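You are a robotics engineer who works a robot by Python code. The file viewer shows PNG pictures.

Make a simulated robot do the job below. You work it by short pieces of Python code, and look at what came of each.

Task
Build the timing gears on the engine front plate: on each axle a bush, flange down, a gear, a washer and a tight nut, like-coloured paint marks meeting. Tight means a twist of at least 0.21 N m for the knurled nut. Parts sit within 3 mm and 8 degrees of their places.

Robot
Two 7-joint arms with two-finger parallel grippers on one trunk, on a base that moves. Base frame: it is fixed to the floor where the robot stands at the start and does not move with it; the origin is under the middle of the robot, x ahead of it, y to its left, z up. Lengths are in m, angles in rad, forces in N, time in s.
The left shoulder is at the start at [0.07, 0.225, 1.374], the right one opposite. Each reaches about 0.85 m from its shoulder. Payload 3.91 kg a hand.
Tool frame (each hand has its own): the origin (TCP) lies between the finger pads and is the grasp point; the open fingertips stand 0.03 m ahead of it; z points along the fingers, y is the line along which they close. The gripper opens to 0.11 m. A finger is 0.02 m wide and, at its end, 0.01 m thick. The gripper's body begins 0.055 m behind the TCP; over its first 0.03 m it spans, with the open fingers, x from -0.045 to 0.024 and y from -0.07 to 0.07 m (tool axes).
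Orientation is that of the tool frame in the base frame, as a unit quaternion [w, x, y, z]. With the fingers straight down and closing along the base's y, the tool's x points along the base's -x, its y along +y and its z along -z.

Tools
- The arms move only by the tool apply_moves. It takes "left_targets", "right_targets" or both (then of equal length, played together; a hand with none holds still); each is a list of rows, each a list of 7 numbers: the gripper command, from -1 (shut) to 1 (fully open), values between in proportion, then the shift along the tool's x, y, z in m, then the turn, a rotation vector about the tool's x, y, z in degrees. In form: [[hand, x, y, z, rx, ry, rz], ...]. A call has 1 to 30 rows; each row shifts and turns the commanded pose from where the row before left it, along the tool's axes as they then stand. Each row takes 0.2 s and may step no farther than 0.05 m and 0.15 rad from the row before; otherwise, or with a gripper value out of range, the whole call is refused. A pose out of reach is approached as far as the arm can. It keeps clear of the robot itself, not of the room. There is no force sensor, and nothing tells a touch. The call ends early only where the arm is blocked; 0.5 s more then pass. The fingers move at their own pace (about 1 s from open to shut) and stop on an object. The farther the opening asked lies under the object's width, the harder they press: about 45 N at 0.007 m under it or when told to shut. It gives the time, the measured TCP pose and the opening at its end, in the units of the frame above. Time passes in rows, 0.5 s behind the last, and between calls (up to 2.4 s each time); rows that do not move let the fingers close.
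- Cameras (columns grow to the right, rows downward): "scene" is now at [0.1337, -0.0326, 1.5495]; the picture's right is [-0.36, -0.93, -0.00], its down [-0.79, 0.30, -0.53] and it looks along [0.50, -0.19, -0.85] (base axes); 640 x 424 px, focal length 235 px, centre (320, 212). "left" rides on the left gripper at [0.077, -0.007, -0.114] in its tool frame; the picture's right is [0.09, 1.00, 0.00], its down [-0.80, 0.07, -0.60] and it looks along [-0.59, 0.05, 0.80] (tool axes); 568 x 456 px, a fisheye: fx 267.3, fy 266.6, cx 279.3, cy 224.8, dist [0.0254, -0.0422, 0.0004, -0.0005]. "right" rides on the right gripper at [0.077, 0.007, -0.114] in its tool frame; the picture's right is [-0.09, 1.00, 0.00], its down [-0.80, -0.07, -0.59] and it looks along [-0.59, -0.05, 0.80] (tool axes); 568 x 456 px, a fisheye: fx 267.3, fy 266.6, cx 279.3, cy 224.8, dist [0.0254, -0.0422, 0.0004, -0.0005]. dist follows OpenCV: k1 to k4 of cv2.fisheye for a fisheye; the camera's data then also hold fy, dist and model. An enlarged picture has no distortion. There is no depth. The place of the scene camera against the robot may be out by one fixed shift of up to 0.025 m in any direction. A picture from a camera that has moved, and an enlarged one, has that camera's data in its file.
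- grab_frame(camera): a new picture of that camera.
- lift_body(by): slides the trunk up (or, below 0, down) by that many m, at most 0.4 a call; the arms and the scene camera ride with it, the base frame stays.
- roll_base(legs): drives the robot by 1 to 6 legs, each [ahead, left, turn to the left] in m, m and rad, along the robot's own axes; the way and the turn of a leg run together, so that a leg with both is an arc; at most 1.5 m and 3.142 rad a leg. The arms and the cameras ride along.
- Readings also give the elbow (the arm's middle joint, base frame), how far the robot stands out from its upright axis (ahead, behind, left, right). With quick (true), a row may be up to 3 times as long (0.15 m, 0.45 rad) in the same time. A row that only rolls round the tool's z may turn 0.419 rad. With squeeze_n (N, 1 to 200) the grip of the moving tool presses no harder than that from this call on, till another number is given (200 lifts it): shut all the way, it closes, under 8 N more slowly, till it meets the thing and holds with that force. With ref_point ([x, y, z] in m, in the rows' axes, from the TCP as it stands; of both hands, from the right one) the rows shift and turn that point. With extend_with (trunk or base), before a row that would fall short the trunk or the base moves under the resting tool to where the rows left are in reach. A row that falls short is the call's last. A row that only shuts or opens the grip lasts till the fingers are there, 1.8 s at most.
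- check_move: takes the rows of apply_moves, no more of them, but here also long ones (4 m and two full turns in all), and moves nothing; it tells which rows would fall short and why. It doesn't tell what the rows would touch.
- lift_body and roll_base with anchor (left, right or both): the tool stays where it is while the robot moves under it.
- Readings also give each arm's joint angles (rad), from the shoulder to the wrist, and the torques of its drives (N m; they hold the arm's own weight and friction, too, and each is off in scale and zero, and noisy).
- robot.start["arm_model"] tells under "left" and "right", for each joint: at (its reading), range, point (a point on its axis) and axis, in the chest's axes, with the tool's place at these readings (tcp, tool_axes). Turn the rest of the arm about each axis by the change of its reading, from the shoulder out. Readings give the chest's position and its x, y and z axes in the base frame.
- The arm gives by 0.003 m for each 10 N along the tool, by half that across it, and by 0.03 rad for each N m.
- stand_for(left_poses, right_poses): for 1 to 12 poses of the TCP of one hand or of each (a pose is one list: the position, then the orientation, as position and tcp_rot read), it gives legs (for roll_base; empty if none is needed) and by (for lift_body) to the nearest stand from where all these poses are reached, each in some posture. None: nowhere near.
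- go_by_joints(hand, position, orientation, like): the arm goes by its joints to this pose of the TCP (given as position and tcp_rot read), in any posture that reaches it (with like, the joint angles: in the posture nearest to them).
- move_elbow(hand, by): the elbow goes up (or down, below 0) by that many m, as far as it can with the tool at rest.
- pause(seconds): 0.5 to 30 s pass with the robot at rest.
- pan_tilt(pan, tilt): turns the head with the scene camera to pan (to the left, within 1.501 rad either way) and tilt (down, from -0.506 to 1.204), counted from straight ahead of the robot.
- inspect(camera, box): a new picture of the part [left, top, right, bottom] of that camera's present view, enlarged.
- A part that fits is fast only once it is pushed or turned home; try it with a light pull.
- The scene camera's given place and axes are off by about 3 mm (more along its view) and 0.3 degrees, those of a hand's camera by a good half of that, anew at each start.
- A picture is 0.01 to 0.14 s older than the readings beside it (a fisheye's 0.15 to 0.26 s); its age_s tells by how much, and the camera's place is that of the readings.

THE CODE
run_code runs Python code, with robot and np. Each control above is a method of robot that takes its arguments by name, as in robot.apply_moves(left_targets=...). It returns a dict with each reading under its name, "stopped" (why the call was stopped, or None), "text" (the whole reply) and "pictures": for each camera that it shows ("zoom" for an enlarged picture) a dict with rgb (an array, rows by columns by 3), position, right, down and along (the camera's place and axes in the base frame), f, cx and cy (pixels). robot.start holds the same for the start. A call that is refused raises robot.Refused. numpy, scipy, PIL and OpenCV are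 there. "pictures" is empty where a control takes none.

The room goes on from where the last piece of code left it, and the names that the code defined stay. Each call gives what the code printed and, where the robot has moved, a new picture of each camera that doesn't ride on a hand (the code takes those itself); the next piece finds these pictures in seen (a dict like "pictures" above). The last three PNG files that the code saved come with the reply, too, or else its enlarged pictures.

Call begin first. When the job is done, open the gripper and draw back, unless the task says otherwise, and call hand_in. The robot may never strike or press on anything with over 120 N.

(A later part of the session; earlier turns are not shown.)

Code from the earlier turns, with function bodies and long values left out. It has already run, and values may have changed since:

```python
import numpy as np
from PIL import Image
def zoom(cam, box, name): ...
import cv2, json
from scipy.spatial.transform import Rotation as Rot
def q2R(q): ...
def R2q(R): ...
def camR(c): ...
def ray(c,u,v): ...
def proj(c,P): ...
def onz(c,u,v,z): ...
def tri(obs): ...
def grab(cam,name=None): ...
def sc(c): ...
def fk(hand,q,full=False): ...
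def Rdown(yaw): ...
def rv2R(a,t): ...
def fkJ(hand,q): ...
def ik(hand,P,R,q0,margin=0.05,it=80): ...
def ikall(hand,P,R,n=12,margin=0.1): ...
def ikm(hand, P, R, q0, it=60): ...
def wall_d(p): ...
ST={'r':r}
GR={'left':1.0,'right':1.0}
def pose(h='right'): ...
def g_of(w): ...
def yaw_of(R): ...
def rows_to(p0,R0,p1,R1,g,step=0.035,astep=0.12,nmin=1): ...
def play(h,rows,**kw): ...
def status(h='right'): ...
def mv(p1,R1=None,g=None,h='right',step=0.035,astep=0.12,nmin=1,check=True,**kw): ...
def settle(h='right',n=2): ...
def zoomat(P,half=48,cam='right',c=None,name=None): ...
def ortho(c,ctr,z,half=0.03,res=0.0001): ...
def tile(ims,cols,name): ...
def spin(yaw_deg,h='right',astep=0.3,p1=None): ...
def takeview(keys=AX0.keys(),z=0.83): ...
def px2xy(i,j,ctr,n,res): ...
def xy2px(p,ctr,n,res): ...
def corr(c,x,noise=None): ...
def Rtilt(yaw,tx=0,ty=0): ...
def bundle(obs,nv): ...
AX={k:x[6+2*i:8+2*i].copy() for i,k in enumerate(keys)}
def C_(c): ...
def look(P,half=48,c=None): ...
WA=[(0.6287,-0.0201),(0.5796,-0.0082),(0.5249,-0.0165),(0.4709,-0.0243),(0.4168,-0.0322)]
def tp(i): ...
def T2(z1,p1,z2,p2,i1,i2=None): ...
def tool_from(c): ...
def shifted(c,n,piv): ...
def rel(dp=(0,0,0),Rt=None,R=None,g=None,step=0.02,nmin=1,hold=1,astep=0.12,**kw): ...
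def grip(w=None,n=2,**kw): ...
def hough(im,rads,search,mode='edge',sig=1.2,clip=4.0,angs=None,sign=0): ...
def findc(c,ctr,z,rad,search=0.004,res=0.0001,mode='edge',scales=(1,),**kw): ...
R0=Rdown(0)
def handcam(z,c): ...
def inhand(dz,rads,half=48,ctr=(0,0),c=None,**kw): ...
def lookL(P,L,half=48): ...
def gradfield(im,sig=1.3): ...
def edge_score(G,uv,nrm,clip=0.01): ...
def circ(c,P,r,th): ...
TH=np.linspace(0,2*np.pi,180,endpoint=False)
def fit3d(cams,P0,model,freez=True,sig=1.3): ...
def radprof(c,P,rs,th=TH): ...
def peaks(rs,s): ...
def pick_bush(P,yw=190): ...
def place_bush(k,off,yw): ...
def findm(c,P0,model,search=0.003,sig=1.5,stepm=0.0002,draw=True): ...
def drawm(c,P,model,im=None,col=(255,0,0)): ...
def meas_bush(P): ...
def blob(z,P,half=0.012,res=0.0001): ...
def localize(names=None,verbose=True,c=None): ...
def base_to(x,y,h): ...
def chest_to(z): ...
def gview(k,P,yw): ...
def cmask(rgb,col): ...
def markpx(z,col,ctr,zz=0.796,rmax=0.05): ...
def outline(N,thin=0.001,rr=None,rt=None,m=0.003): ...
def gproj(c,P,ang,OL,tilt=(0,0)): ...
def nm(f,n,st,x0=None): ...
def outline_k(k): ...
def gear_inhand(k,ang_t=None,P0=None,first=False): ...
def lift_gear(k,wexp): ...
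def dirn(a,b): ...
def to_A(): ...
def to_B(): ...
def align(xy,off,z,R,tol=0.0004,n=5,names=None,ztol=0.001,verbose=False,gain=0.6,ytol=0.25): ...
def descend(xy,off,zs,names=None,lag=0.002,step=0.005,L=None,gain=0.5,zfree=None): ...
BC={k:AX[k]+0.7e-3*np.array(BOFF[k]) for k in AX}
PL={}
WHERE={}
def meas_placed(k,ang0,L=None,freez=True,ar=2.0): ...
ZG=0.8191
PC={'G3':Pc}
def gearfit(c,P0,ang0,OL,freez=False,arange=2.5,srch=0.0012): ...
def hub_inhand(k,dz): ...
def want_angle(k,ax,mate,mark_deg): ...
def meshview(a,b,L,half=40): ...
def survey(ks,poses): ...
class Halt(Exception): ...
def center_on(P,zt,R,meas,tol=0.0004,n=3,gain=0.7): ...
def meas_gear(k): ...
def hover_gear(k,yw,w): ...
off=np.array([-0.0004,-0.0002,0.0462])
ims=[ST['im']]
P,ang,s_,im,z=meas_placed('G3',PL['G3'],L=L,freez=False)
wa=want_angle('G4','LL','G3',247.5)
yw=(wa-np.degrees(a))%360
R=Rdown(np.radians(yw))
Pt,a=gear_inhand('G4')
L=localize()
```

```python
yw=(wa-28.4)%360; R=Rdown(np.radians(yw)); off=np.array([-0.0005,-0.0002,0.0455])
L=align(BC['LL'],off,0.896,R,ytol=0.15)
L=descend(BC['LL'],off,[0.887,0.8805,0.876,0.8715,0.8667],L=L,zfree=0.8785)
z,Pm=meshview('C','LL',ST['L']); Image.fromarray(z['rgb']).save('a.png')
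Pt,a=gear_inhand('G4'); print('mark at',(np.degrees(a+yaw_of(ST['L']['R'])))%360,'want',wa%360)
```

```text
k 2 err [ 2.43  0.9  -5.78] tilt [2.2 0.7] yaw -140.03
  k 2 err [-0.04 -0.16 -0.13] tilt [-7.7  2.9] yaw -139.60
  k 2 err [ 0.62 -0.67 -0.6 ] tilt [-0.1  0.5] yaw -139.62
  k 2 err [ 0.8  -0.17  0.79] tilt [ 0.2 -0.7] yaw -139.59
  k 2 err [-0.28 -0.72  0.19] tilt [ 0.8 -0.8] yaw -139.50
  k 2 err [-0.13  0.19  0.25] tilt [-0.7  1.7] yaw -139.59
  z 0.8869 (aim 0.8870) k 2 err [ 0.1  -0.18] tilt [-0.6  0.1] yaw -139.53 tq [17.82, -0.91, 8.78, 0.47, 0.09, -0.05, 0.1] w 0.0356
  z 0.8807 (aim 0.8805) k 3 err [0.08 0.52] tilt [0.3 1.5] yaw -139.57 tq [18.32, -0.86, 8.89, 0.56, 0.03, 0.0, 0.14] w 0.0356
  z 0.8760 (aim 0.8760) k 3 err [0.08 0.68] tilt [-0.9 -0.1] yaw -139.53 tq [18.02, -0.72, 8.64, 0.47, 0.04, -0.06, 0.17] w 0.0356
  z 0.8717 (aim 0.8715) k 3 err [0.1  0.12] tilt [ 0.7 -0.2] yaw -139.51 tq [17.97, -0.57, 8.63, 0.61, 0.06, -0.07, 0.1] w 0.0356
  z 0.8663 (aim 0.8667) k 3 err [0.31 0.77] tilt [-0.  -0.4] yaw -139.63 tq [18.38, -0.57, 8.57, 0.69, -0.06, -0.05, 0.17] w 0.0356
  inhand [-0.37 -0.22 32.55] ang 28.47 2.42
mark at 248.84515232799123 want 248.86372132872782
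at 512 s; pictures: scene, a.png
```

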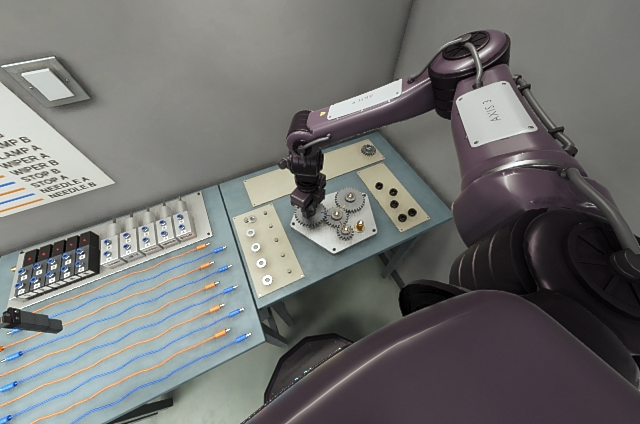

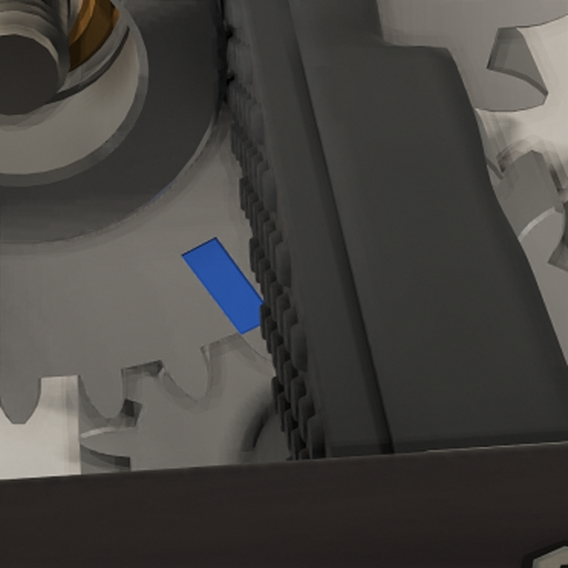

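```python
L=descend(BC['LL'],off,[0.863],L=ST['L'],gain=0.4,lag=0.0014)
if L: L=descend(BC['LL'],off,[0.860,0.856,0.8512],L=L,zfree=0.879,lag=0.0016)
z,Pm=meshview('C','LL',ST['L']); Image.fromarray(z['rgb']).save('a.png')
Pt,a=gear_inhand('G4')
```

```text
z 0.8634 (aim 0.8630) k 3 err [0.06 0.48] tilt [ 0.5 -0.3] yaw -139.56 tq [18.37, -0.61, 8.61, 0.5, 0.07, -0.05, 0.12] w 0.0356
  z 0.8594 (aim 0.8600) k 3 err [ 0.08 -0.31] tilt [ 1.1 -0.6] yaw -139.54 tq [18.61, -0.48, 8.55, 0.64, 0.03, -0.1, 0.13] w 0.0356
  z 0.8568 (aim 0.8560) k 2 err [ 0.27 -0.06] tilt [1.1 2. ] yaw -139.51 tq [18.53, -0.45, 8.55, 0.54, 0.0, -0.04, 0.14] w 0.0356
  z 0.8517 (aim 0.8512) k 2 err [ 0.44 -0.32] tilt [1.6 1.1] yaw -139.55 tq [17.3, -1.24, 8.03, 0.68, 0.02, 0.11, 0.14] w 0.0356
  inhand [-0.23 -0.13 32.19] ang 28.45 2.46
at 515 s; pictures: scene, a.png
```

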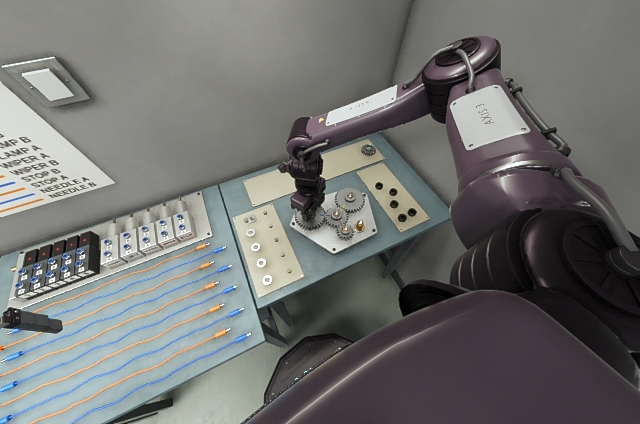

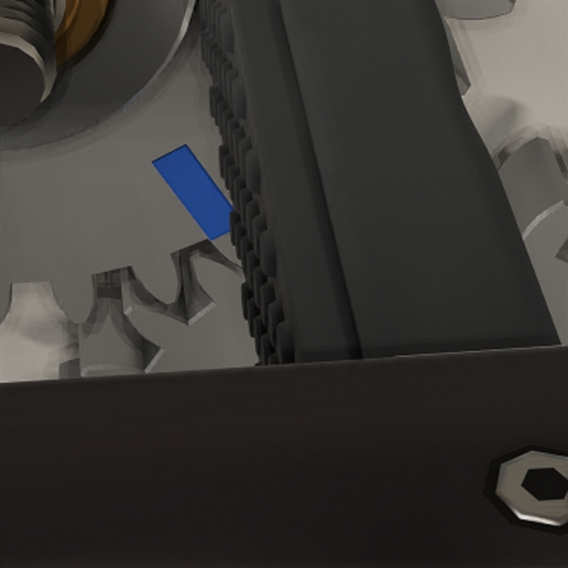

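```python
grip(0.048,2); rel([0,0,0.05],step=0.012,hold=2)
WHERE['G4']='LL'; PL['G4']=np.radians(248.8)
ims=survey(['G3','G4','G1'],[((0.49,-0.26),200),((0.57,-0.25),30)])
tile(ims,3,'a.png')
to_B(); hover_gear('G5',55,0.05)
Image.fromarray(ST['im']).save('b.png')
```

```text
G3 on C off [ 0.1  -0.06] z 0.8191 ang 180.96 3.08 k 7
   G4 on LL off [-0.43  0.2 ] z 0.8191 ang 248.92 2.67 k 7
   G1 on S1 off [1.15 0.37] z 0.8191 ang 6.85 2.37 k 7
   G3 on C off [ 0.09 -0.13] z 0.8191 ang 181.01 3.22 k 5
   G4 on LL off [-0.91 -0.18] z 0.8191 ang 248.90 2.95 k 5
   G1 on S1 off [0.93 0.16] z 0.8191 ang 6.85 3.26 k 5
G3 ang 180.99 off [ 0.1  -0.09] tri [ 0.5438 -0.2795  0.819 ]
G4 ang 248.91 off [-0.67  0.01] tri [ 0.5742 -0.2012  0.8175]
G1 ang 6.85 off [1.04 0.27] tri [ 0.4854 -0.2879  0.8183]
base [0.0762, -0.1762, 0.549] None
  gear [ 0.8144 -0.5114  0.7978] 149.77 3.14
  off [  1.82  -1.41 -34.34]
  gear [ 0.8168 -0.5133  0.7978] 149.78 2.6
  off [ -0.25  -0.51 -14.75]
  gear [ 0.8158 -0.514   0.7978] 149.95 2.08
  off [-1.44 -1.1  -4.62]
  gear [ 0.8149 -0.5134  0.7978] 149.85 1.95
  off [-0.42  0.75  0.06]
  gear [ 0.815  -0.5135  0.7978] 149.86 1.96
  off [-0.42  0.54 -0.17]
right p [ 0.8149 -0.5139  0.8304] yaw 55.0 tilt [-0.0009  0.0018] w 0.05 q [ 1.44  0.96 -2.22  0.44 -1.11  0.63  0.82] el [ 0.534 -0.437  1.175] tq [14.3, 1.59, 1.81, -4.23, 0.02, 0.06, 0.13] chest [ 0.082 -0.174  1.21 ]
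at 539 s; pictures: scene, a.png, b.png
```

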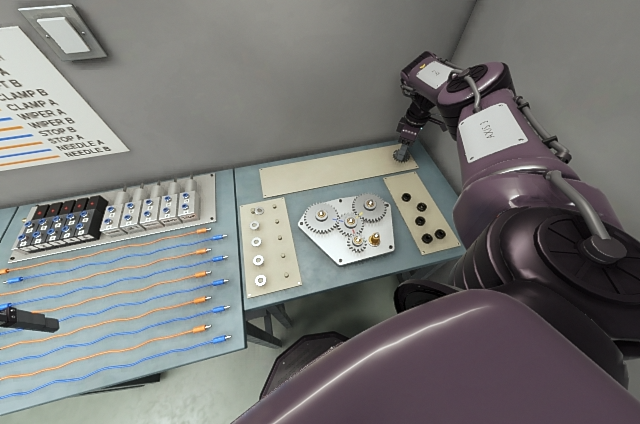

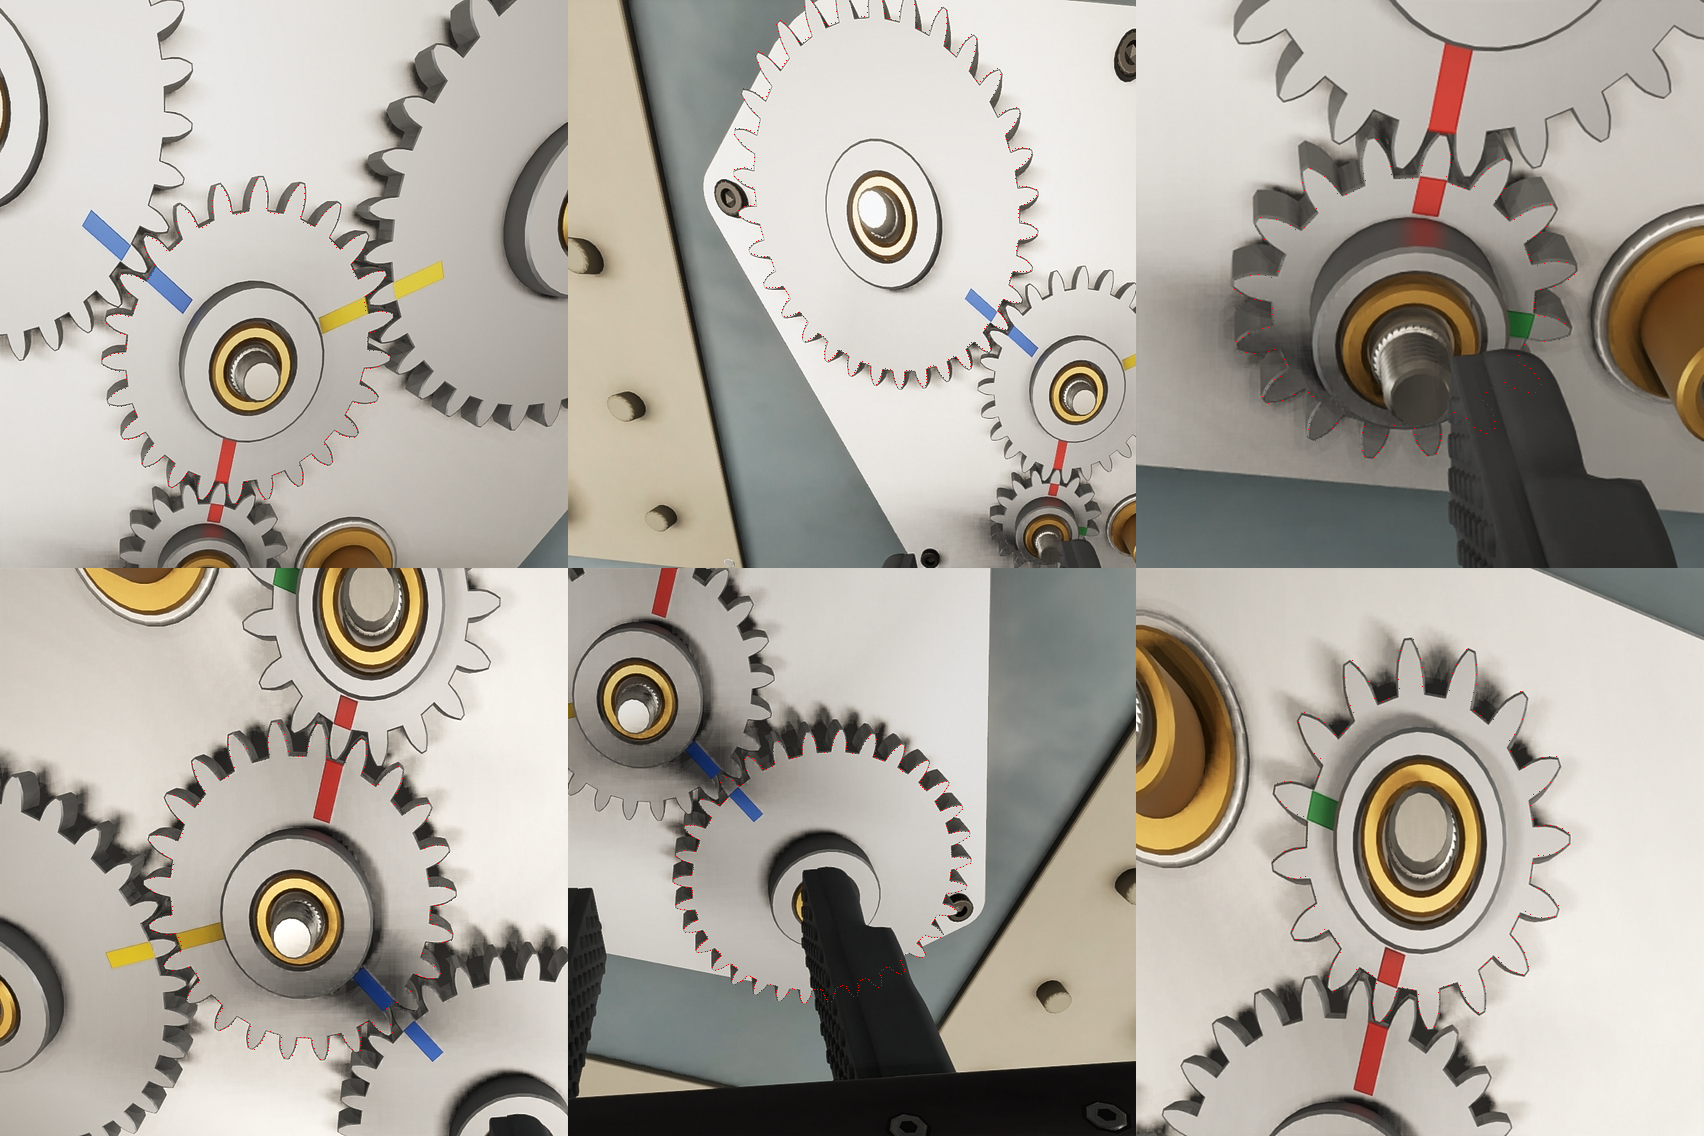

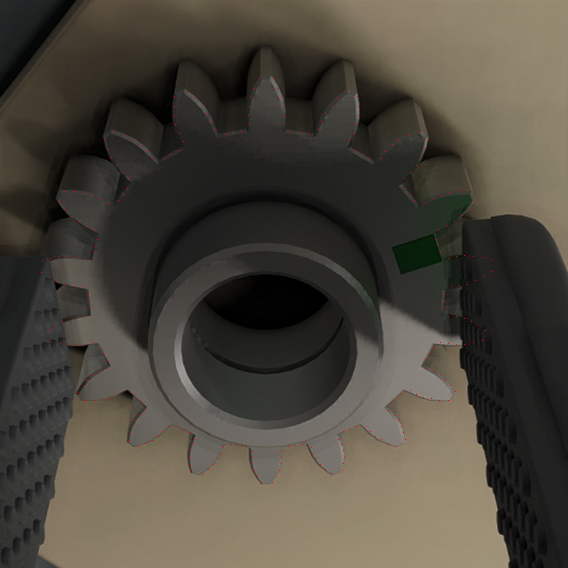

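```python
Pt,a=lift_gear('G5',0.029); hub_inhand('G5',Pt[2]); ims=[ST['im']]
to_A()
mv([0.54,-0.29,0.93],Rdown(np.radians(15))); settle()
L=localize(); P,ang,s_,im,z=meas_placed('G1',PL['G1'],L=L,freez=False); ims.append(im); assert s_>2.2
print('mark check',np.degrees(np.arctan2(*(onz(z,*markpx(z,'g',P,ZG,0.022)[:2],ZG)-P)[1::-1])))
PL['G1']=(PL['G1']+ang)/2; PC['G1']=(PC['G1']+P)/2
wa=want_angle('G5','S2','G1',-90); yw=(wa-10-np.degrees(a)+180)%360-180; print('want',wa,'yaw',yw)
R=Rdown(np.radians(yw)); mv([*AX['S2'],0.93],R); mv([*AX['S2'],0.90],R,step=0.015); settle()
Pt,a=gear_inhand('G5'); hub_inhand('G5',Pt[2]); ims.append(ST['im']); L=localize()
status(); tile(ims,3,'a.png'); grab('right','b.png')
```

```text
width 0.0274
right p [ 0.8137 -0.5141  0.8942] yaw 55.0 tilt [0. 0.] w 0.0274 q [ 1.66  1.05 -2.19  0.57 -1.29  0.48  0.74] el [ 0.529 -0.464  1.211] tq [14.05, -2.82, 3.2, -3.68, 0.12, 0.01, 0.13] chest [ 0.082 -0.175  1.209]
  inhand [-1.25 -0.15 33.79] ang 94.92 1.59
  hub [-1.77 -0.24 21.69] 2.21
base [0.0308, -0.0985, 0.363] None
  loc [('S2t', 0.4), ('S1t', 0.2), ('LRt', 0.4), ('LLt', 0.2), ('k0', 0.2), ('k1', 0.5), ('k3', 0.8)] d [-0.   -0.26 -0.05 -0.24 -0.38 -0.2 ]
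   G1 on S1 off [1.09 0.26] z 0.8191 ang 6.64 3.27 k 7
mark check -83.64901986017793
want 97.79646765754028 yaw -7.121522800003277
  inhand [-1.26 -0.11 33.8 ] ang 94.87 1.8
  hub [-1.9  -0.18 21.7 ] 2.27
  loc [('S1t', 0.1), ('Ct', 0.3), ('LLt', 0.1), ('k1', 0.7)] d [-0.18  0.03  0.33 -0.77 -0.19 -0.49]
right p [ 0.4912 -0.3402  0.8989] yaw -7.6 tilt [ 0.0019 -0.0021] w 0.0274 q [ 1.72  1.49 -2.1   2.04 -1.22 -0.16  2.57] el [ 0.32  -0.551  1.261] tq [8.95, -2.92, 7.25, 1.56, -0.01, 0.02, 0.12] chest [ 0.037 -0.098  1.266]
at 554 s; pictures: scene, a.png, b.png
```

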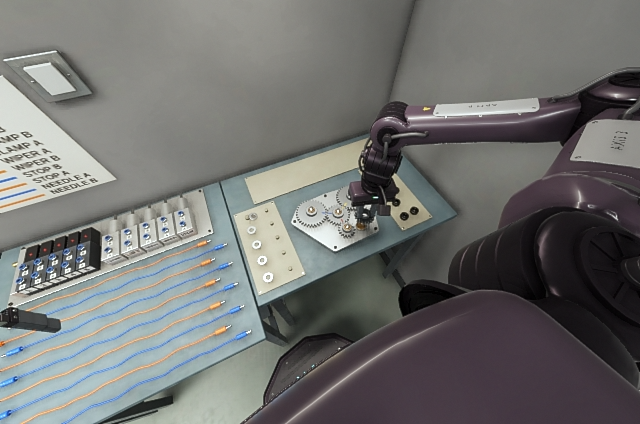

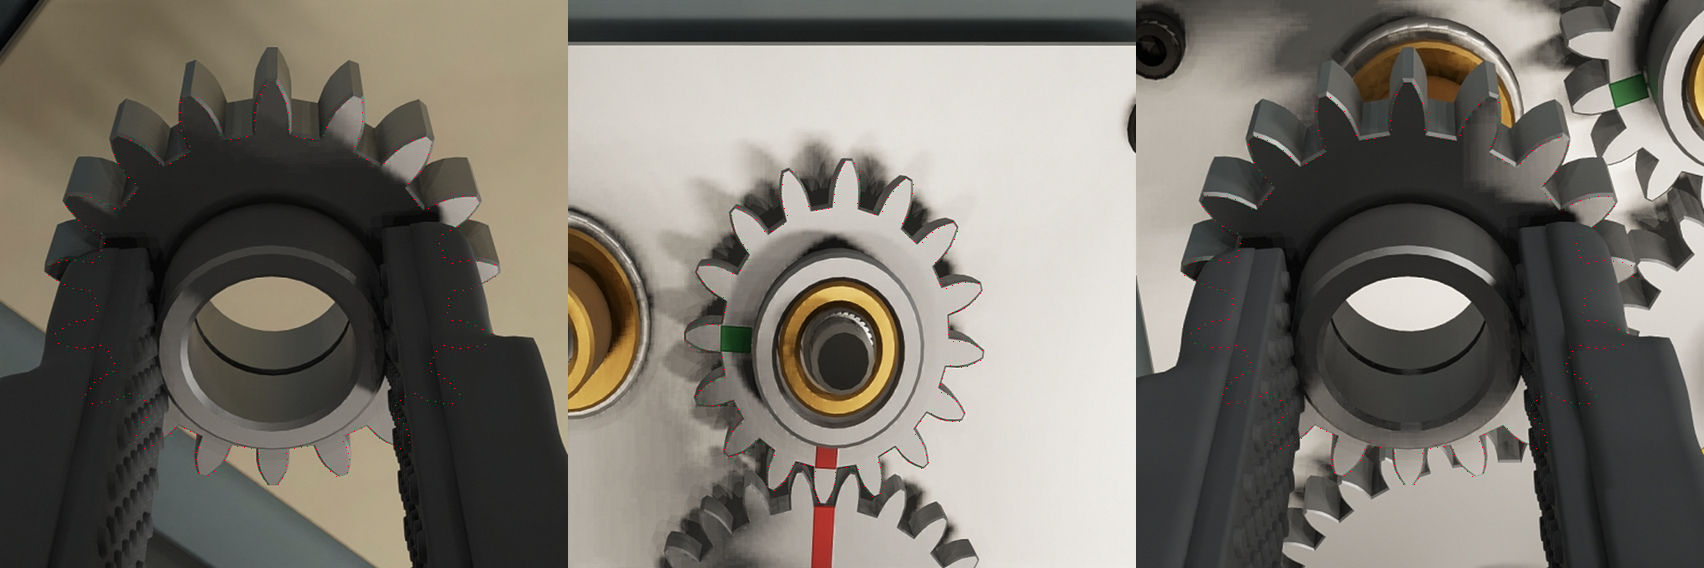

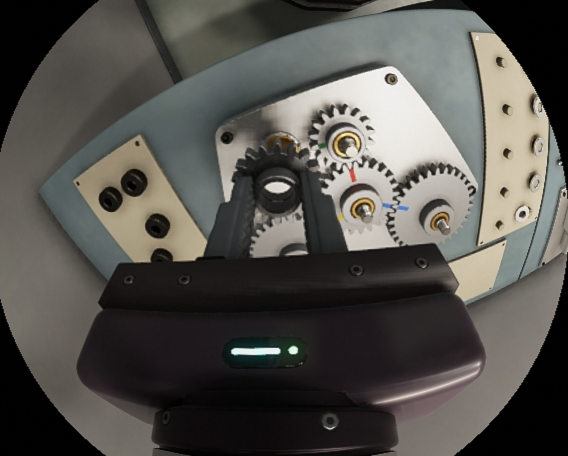

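```python
yw=wa-10-94.88; R=Rdown(np.radians(yw)); off=np.array([-0.0012,-0.00015,0.0462])
L=align(BC['S2'],off,0.897,R,ytol=0.2)
L=descend(BC['S2'],off,[0.888,0.881,0.8765,0.872,0.8672],L=L,zfree=0.879)
z,Pm=meshview('S1','S2',ST['L']); ims=[z['rgb']]
if L: L=descend(BC['S2'],off,[0.8635,0.860,0.856,0.852],L=L,zfree=0.879,lag=0.0016)
z,Pm=meshview('S1','S2',ST['L']); ims.append(z['rgb']); tile(ims,2,'a.png')
Pt,a=gear_inhand('G5')
```

```text
k 4 err [ 0.21  2.6  -2.29] tilt [ 1.7 -1.8] yaw -7.54
  k 5 err [-0.1  -0.1   0.19] tilt [ 1.4 -1.3] yaw -7.04
  z 0.8888 (aim 0.8880) k 5 err [-0.58 -0.06] tilt [ 0.4 -2.1] yaw -7.04 tq [9.19, -1.63, 7.19, 2.08, -0.04, -0.04, 0.12] w 0.0274
  z 0.8806 (aim 0.8810) k 5 err [-0.44 -0.29] tilt [-1.4 -2.1] yaw -7.05 tq [8.83, -1.45, 7.3, 2.01, -0.04, 0.0, 0.12] w 0.0274
  z 0.8771 (aim 0.8765) k 5 err [-0.04 -0.57] tilt [ 0.9 -3.2] yaw -7.09 tq [8.59, -1.25, 6.97, 1.75, 0.12, -0.04, 0.08] w 0.0274
  z 0.8716 (aim 0.8720) k 5 err [0.2 0. ] tilt [-0.4 -2.2] yaw -7.07 tq [8.57, -2.18, 6.9, 1.69, 0.09, -0.02, 0.11] w 0.0274
  z 0.8676 (aim 0.8672) k 3 err [-0.27 -0.41] tilt [-0.3 -2.5] yaw -7.08 tq [9.02, -1.25, 7.18, 2.25, 0.23, -0.02, 0.13] w 0.0274
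  z 0.8642 (aim 0.8635) k 3 err [-0.04 -0.22] tilt [-0.2 -3.5] yaw -7.07 tq [9.18, -0.98, 7.17, 2.26, 0.28, 0.06, 0.1] w 0.0274
  z 0.8593 (aim 0.8600) k 3 err [-0.1  -0.16] tilt [-1.5 -1.8] yaw -7.09 tq [9.48, -0.94, 7.33, 2.42, 0.39, 0.04, 0.07] w 0.0274
  z 0.8557 (aim 0.8560) k 3 err [-0.44 -0.5 ] tilt [ 1.2 -1.1] yaw -7.06 tq [9.31, -1.53, 7.18, 2.09, 0.25, -0.01, 0.14] w 0.0274
  z 0.8526 (aim 0.8520) k 4 err [-0.23 -0.42] tilt [-0.7 -3.8] yaw -7.13 tq [9.8, -0.7, 6.95, 2.35, 0.35, 0.02, 0.12] w 0.0274
  inhand [-1.38 -0.26 34.12] ang 94.84 1.79
at 562 s; pictures: scene, a.png
```

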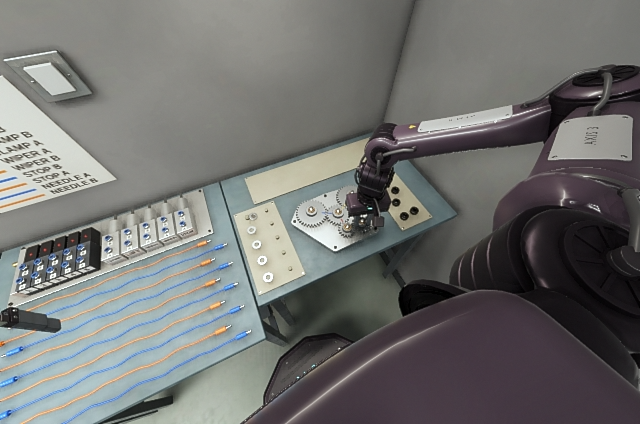

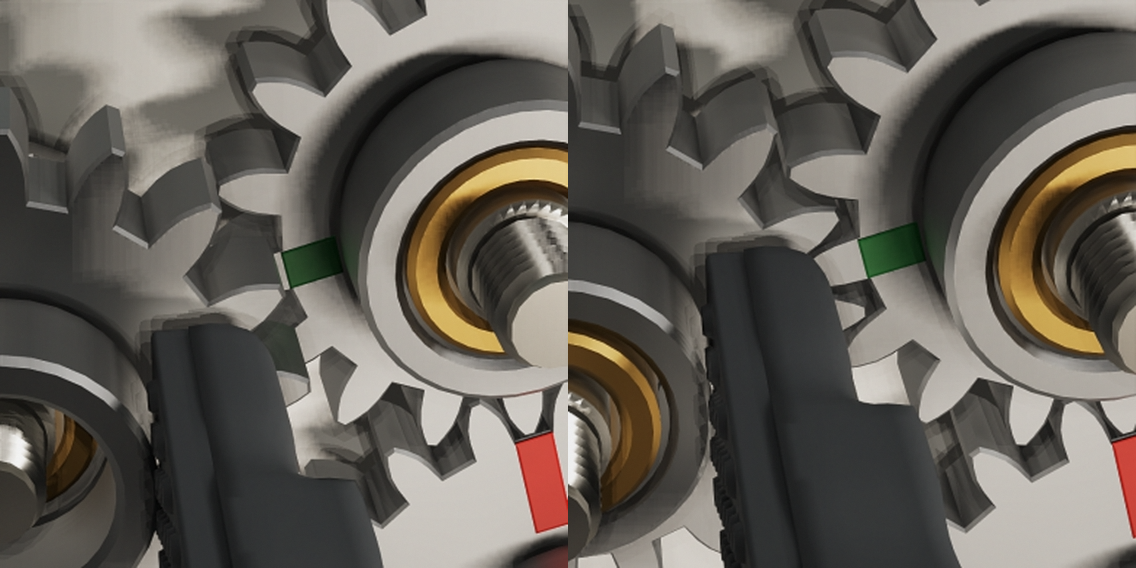

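```python
grip(0.036,2); rel([0,0,0.05],step=0.012,hold=2)
WHERE['G5']='S2'; PL['G5']=np.radians(87.8)
ims=survey(['G5','G1'],[((0.565,-0.30),10),((0.46,-0.31),185)])
tile(ims,2,'a.png')
NU=[(0.4885,-0.4881),(0.4988,-0.5302),(0.5456,-0.4881),(0.59,-0.51),(0.635,-0.485)]
spin(190); mv([0.51,-0.46,0.92],Rdown(np.radians(190))); settle(); status()
c=grab('right','b.png'); z=look([0.56,-0.50,0.795],130,c=c)
Image.fromarray(ortho(z,(0.56,-0.50),0.796,0.1,0.00025)).save('c.png')
```

```text
G5 on S2 off [0.1  0.92] z 0.8191 ang 87.58 3.04 k 7
   G1 on S1 off [0.94 0.14] z 0.8191 ang 6.88 3.39 k 7
   G5 on S2 off [0.37 0.68] z 0.8191 ang 87.73 3.06 k 6
   G1 on S1 off [1.13 0.19] z 0.8191 ang 6.91 3.24 k 6
G5 ang 87.66 off [0.24 0.8 ] tri [ 0.492  -0.3377  0.8179]
G1 ang 6.90 off [1.04 0.17] tri [ 0.4854 -0.2878  0.8183]
right p [ 0.5088 -0.4593  0.919 ] yaw -169.8 tilt [-0.0042  0.0016] w 0.0356 q [ 1.8   1.73 -2.05  1.83 -1.34 -0.1  -1.3 ] el [ 0.253 -0.574  1.252] tq [5.88, -4.27, 7.42, 1.21, 0.07, -0.02, 0.14] chest [ 0.035 -0.1    1.268]
at 574 s; pictures: scene, a.png, b.png, c.png
```

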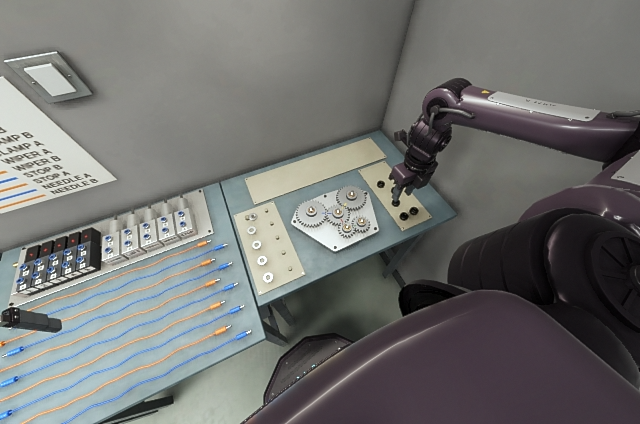

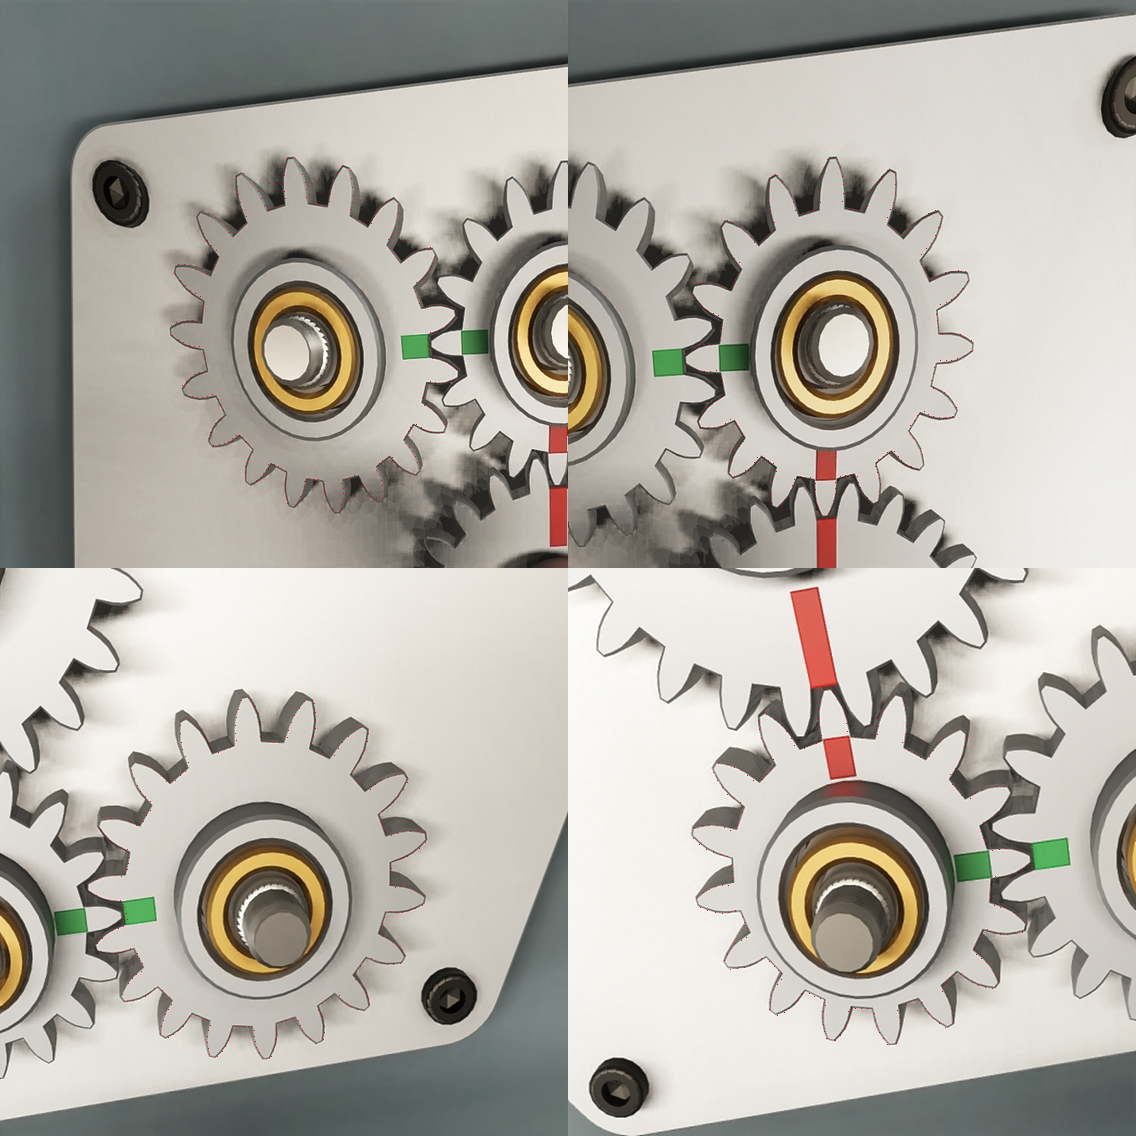

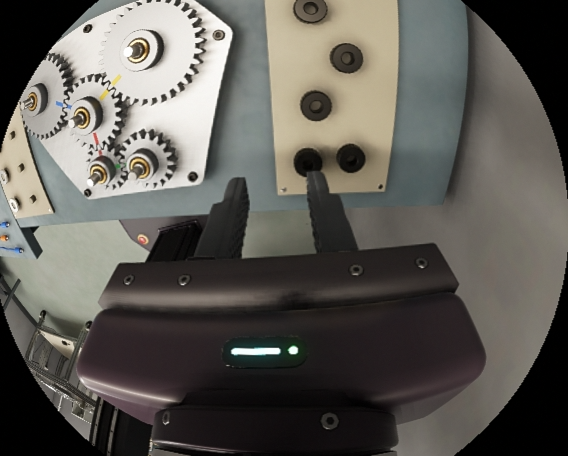

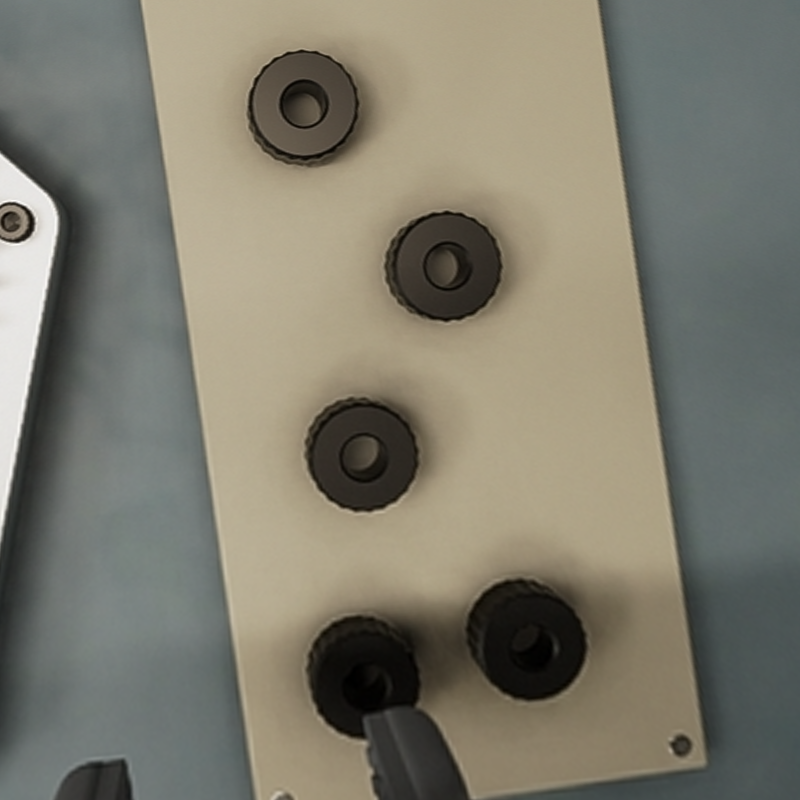

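```python
NU=[px2xy(i,j,(0.56,-0.50),800,0.00025) for j,i in [(304,104),(447,266),(365,458),(367,685),(533,647)]]; print(NU)
mv([0.52,-0.28,0.93]); mv([0.60,-0.08,0.92])
VW=[]
for P,yw in [((0.62,-0.03,0.88),190),((0.62,-0.02,0.87),100),((0.66,-0.02,0.87),30),((0.61,-0.03,0.87),280)]:
    spin(yw); assert mv(P,Rdown(np.radians(yw)),g=g_of(0.07)); settle(); c=grab('right')
    VW.append([look([*WA[i],0.795],c=c) for i in range(3)])
tile([v[0]['rgb'] for v in VW],2,'a.png')
tile([ortho(v[1],WA[1],0.797,0.02) for v in VW],4,'b.png')
```

```text
[array([ 0.6339, -0.4761]), array([ 0.5934, -0.5119]), array([ 0.5454, -0.4914]), array([ 0.4886, -0.4919]), array([ 0.4981, -0.5334])]
at 593 s; pictures: scene, a.png, b.png
```

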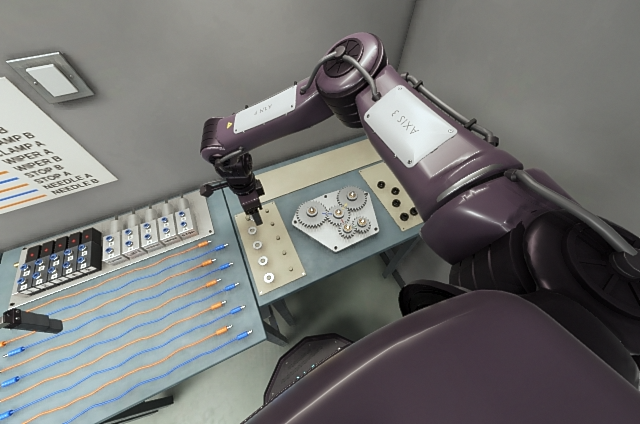

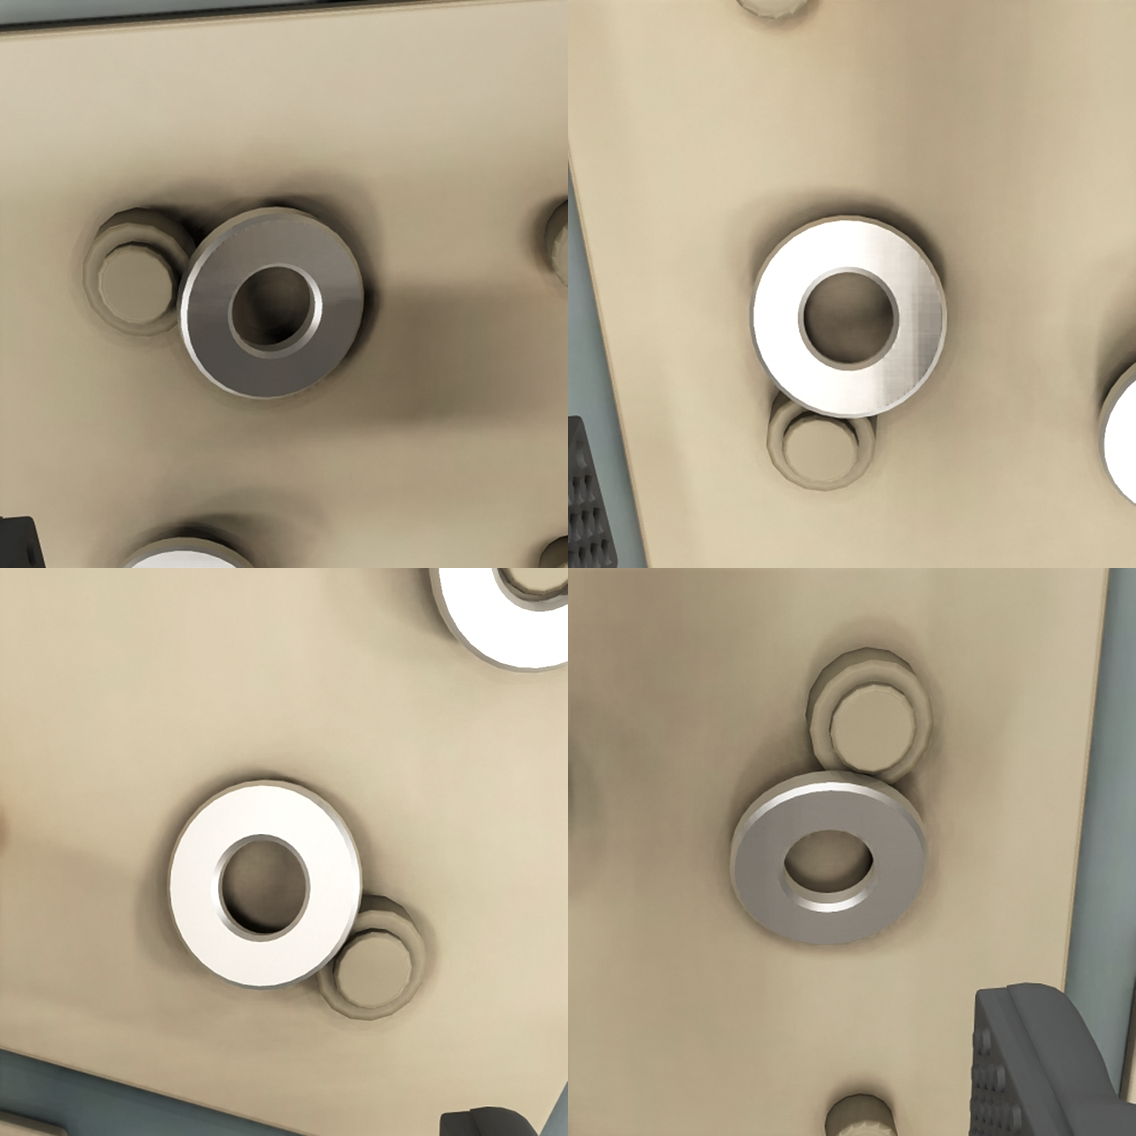

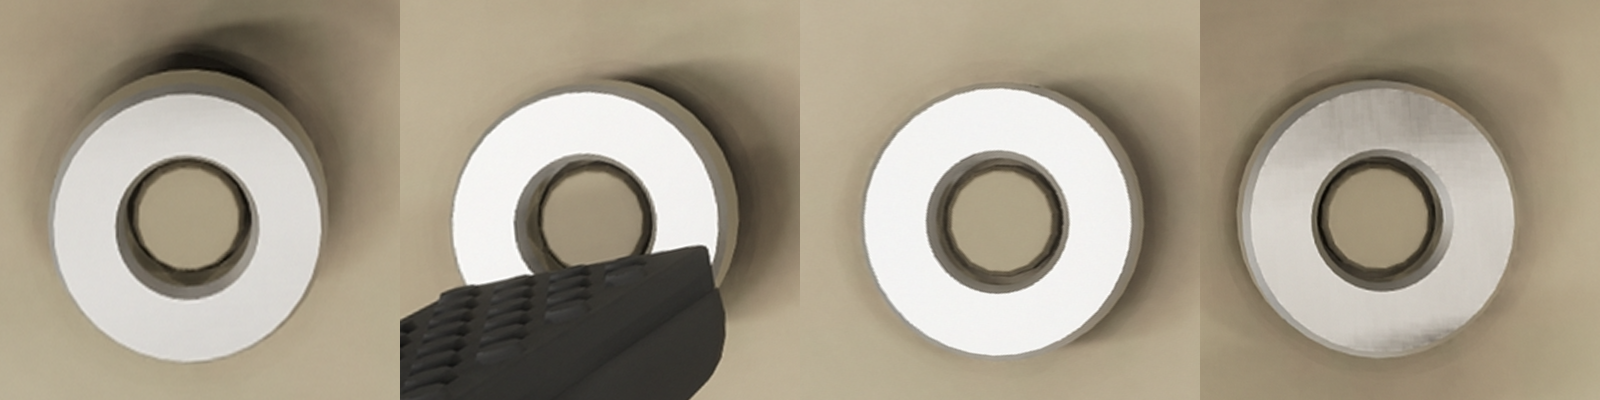

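```python
WMOD=[(0.0133,0,TH),(0.0071,0,TH)]
for i in (1,2):
    o=[]
    for v in VW:
        Q,s_,im=findm(v[i],[*WA[i],0.797],WMOD,search=0.004)
        if s_>2.3: o.append((v[i],*proj(v[i],Q)[0]))
    P,e=tri(o); print(i,P,e); rs=np.arange(0.005,0.015,0.00003)
    for q in o: print(peaks(rs,radprof(q[0],onz(*q,P[2]),rs)))
def tcirc(c,P,r,Rt):
    d=np.c_[np.cos(TH),np.sin(TH),0*TH]; d2=np.c_[np.cos(TH+1e-3),np.sin(TH+1e-3),0*TH]
    uv=proj(c,P+r*d@Rt.T); t=proj(c,P+r*d2@Rt.T)-uv; t/=np.linalg.norm(t,axis=1)[:,None]; return uv,np.c_[t[:,1],-t[:,0]]
cen=[(275,308),(849-568,318),(265,886-568),(829-568,868-568)]
Pw,e=tri([(v[0],*c_) for v,c_ in zip(VW,cen)]); print(Pw,e)
def tiltfit(z,P0,t0,rads=(0.0133,0.0071),sigs=(3.0,1.2)):
    x=np.r_[0,0,np.array(t0)*20,0]; dv=np.array(z['position'])-P0; dv/=np.linalg.norm(dv)
    Pof=lambda x:P0+1e-3*np.r_[x[:2],0]+dv*x[4]*5e-3
    for sg in sigs:
        G=gradfield(z['rgb'],sg)
        f=lambda x:-np.mean([edge_score(G,*tcirc(z,Pof(x),r_,Rot.from_rotvec([x[2]/20,x[3]/20,0]).as_matrix())) for r_ in rads])
        s=nm(f,5,0.3,x); x=s.x
    Rt=Rot.from_rotvec([x[2]/20,x[3]/20,0]).as_matrix(); im=z['rgb'].copy()
    for r_ in rads:
        for u,v in tcirc(z,Pof(x),r_,Rt)[0][::4]: cv2.circle(im,(int(round(u)),int(round(v))),1,(255,0,0),-1)
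    return Pof(x),Rt[:,2],-s.fun,im
ims=[]
for v,c_ in zip(VW,cen):
    P,n_,s_,im=tiltfit(v[0],onz(v[0],*c_,Pw[2]),(0.3,-0.08)); print(P,n_,np.degrees(np.arccos(n_[2])).round(1),np.degrees(np.arctan2(n_[1],n_[0])).round(1),round(s_,2)); ims.append(im)
print('post',tri([(v[0],*c_) for v,c_ in zip(VW,[(135,286),(820-568,449),(374,972-568),(873-568,730-568)])]))
tile(ims,4,'a.png')
```

```text
1 [ 0.5772 -0.007   0.7969] [0.0004 0.0003 0.0009 0.0006]
[(5.99, 2.9), (7.13, 3.6), (13.37, 3.3)]
[(5.6, 2.1), (5.81, 2.1), (7.07, 2.7), (13.28, 2.4)]
[(5.12, 3.0), (5.66, 2.4), (6.05, 2.2), (6.2, 2.2), (6.41, 2.7), (7.16, 3.7), (13.34, 3.5)]
[(5.3, 2.7), (6.14, 2.9), (6.2, 2.9), (6.41, 2.3), (7.1, 3.3), (13.19, 2.7), (13.91, 1.5)]
2 [ 0.5228 -0.015   0.7969] [0.0006 0.0004 0.0009 0.0009]
[(5.72, 2.1), (5.99, 2.2), (7.16, 3.3), (13.34, 2.5)]
[(5.18, 1.7), (5.24, 1.7), (5.69, 2.1), (5.87, 2.1), (6.2, 1.7), (7.1, 3.7), (13.25, 3.3)]
[(5.27, 2.7), (6.05, 2.2), (6.2, 2.2), (7.16, 3.7), (13.34, 3.5)]
[(5.42, 2.4), (5.48, 2.4), (5.75, 2.4), (6.02, 2.4), (6.11, 2.4), (7.1, 3.0), (13.19, 2.8)]
[ 0.6287 -0.0187  0.7917] [0.0002 0.0005 0.0005 0.0004]
[ 0.63   -0.0193  0.7971] [-0.0905 -0.334   0.9382] 20.2 -105.2 2.62
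[ 0.6284 -0.02    0.7965] [ 0.0829 -0.2551  0.9634] 15.6 -72.0 2.86
[ 0.6289 -0.0201  0.7938] [-0.0389 -0.3299  0.9432] 19.4 -96.7 2.91
[ 0.6294 -0.0208  0.7863] [-0.0574 -0.2839  0.9571] 16.8 -101.4 1.68
post (array([0.6316, 0.001 , 0.7948]), array([0.0004, 0.0003, 0.0009, 0.0003]))
at 593 s; pictures: none, as the robot has not moved
```

```python
ZW=0.7969
WP={1:(0.5772,-0.007),2:(0.5232,-0.015),3:(0.4697,-0.0228),4:(0.4162,-0.0307)}
def meas_washer(P,zw):
    def m(c):
        z=look([*P[:2],zw],c=c); Q,s_,im=findm(z,[*P[:2],zw],WMOD,search=0.0035); ST['im']=im
        print('  washer',Q,round(s_,2))
        if s_<1.5: raise Halt('washer not where expected')
        return Q
    return m
def washer_inhand(dz):
    c=grab('right'); p,R=tool_from(c); z=look(p+R@[0,0,dz],48,c=c); hz=handcam(z,c); ST['hz']=hz
    Q,s_,im=findm(hz,[0,0,-dz],WMOD,search=0.003); Pf,s2=fit3d([hz],Q,WMOD)
    P,n_,s3,im=tiltfit(hz,Q,(0,0),sigs=(1.2,)); ST['im']=im
    print('  inhand',(R0.T@Q*1000).round(2),round(s_,2),'free z',(R0.T@Pf*1000).round(2),round(s2,2),'normal',n_.round(3),round(s3,2))
    return R0.T@Q,R0.T@Pf,s_
def pick_washer(P,yw=190,zw=ZW,zt=0.8225):
    R=Rdown(np.radians(yw)); p,_=pose()
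    if p[2]<0.895: rel([0,0,0.90-p[2]])
    GR['right']=g_of(0.044); spin(yw); assert mv([*P[:2],0.90],R); assert mv([*P[:2],0.85],R,step=0.02); settle()
    center_on(P,zt+0.008,R,meas_washer(P,zw),n=1)
    center_on(P,zt,R,meas_washer(P,zw),tol=0.0006,n=4); status()
    p=(pose()[0]+tool_from(grab('right'))[0])/2
    w=grip(None,3,squeeze_n=20); print('  width',w)
    if not 0.0245<w<0.029: raise Halt('bad width')
    rel([0,0,0.012],step=0.004,hold=0); rel([0,0,0.065],step=0.025,hold=2)
    Q,Pf,s_=washer_inhand(p[2]-zw)
    if s_<1.3: raise Halt('washer not seen in hand')
    return (Q+Pf)/2+[0,0,0.004]
off=pick_washer(WP[4]); print(off); Image.fromarray(ST['im']).save('a.png')
```

```text
washer [ 0.4157 -0.0311  0.7969] 2.73
  off [  0.09   1.23 -17.82]
  washer [ 0.4142 -0.03    0.7969] 2.63
  off [-0.97  0.89 -8.95]
  washer [ 0.4157 -0.0297  0.7969] 2.31
  off [ 1.29 -0.29  0.74]
  washer [ 0.4147 -0.0299  0.7969] 2.5
  off [ 0.37 -0.28  0.64]
right p [ 0.4158 -0.0282  0.823 ] yaw -169.9 tilt [0.0018 0.0022] w 0.0436 q [ 1.42  0.4  -2.    1.77 -1.12 -0.23 -0.04] el [ 0.475 -0.28   1.211] tq [14.84, -0.54, 6.65, 2.05, 0.02, -0.03, 0.12] chest [ 0.036 -0.097  1.264]
  width 0.0269
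  inhand [-0.48 -0.12 25.53] 2.59 free z [-1.05 -0.14 26.59] 2.81 normal [-0.003  0.006  1.   ] 2.87
[-0.0008 -0.0001  0.0301]
at 606 s; pictures: scene, a.png
```

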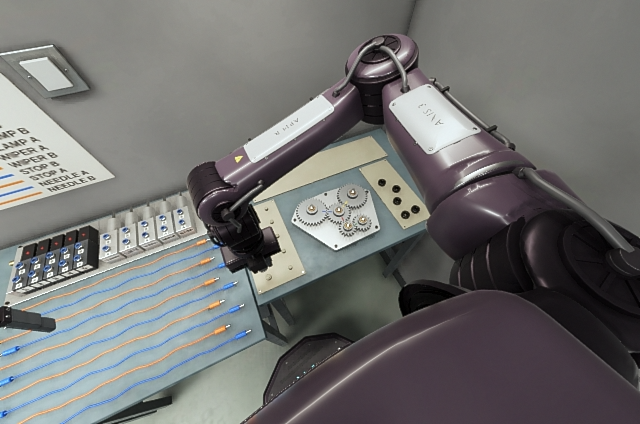

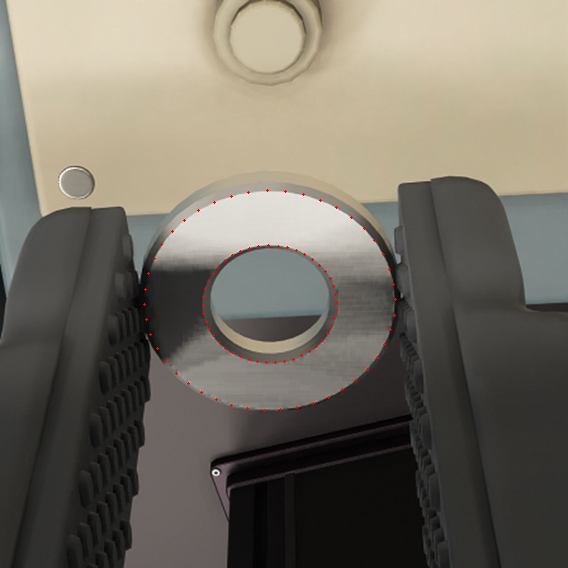

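```python
def lower_washer(k,off,yw):
    R=Rdown(np.radians(yw)); p,_=pose()
    if p[2]<0.90: rel([0,0,0.905-p[2]])
    spin(yw); assert mv([*AX[k],0.905],R); assert mv([*AX[k],0.885],R,step=0.012); settle()
    L=align(AX[k],off,0.8475+off[2]+0.003,R,tol=0.0005,ytol=3)
    if L['k']<2: raise Halt('few landmarks')
    L=descend(AX[k],off,[0.8475+off[2]-0.003,0.8327+off[2]+0.007,0.8327+off[2]+0.0035,0.8327+off[2]+0.0008],L=L,lag=0.0016)
    washer_inhand(off[2]-0.004)
    return L
L=lower_washer('S1',off,190); Image.fromarray(ST['im']).save('a.png')
```

```text
k 5 err [ 0.86  1.4  -4.9 ] tilt [ 0.4 -1. ] yaw -170.28
  k 5 err [ 0.49 -0.55 -0.53] tilt [-0.7 -0.2] yaw -170.26
  k 5 err [ 0.12  0.2  -0.31] tilt [ 1.5 -1.5] yaw -170.23
  z 0.8743 (aim 0.8746) k 4 err [0.19 0.25] tilt [ 0.1 -1.3] yaw -170.25 tq [10.07, -0.93, 6.6, 2.08, 0.05, -0.02, 0.12] w 0.0269
  z 0.8702 (aim 0.8698) k 4 err [ 0.3  -0.22] tilt [-0.6 -1.5] yaw -170.29 tq [10.23, -0.64, 6.56, 2.13, 0.03, -0.1, 0.1] w 0.0269
  z 0.8670 (aim 0.8663) k 4 err [-0.46  0.32] tilt [-0.9 -1.3] yaw -170.29 tq [9.55, -1.32, 6.36, 2.26, 0.13, -0.12, 0.15] w 0.0269
  z 0.8629 (aim 0.8636) k 4 err [0.35 0.1 ] tilt [0.4 0.1] yaw -170.25 tq [9.81, -0.56, 6.3, 2.18, 0.1, -0.08, 0.1] w 0.0269
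  inhand [-1.03 -0.14 26.06] 1.86 free z [-0.53 -0.15 25.27] 2.02 normal [ 0.006 -0.     1.   ] 2.06
at 615 s; pictures: scene, a.png
```

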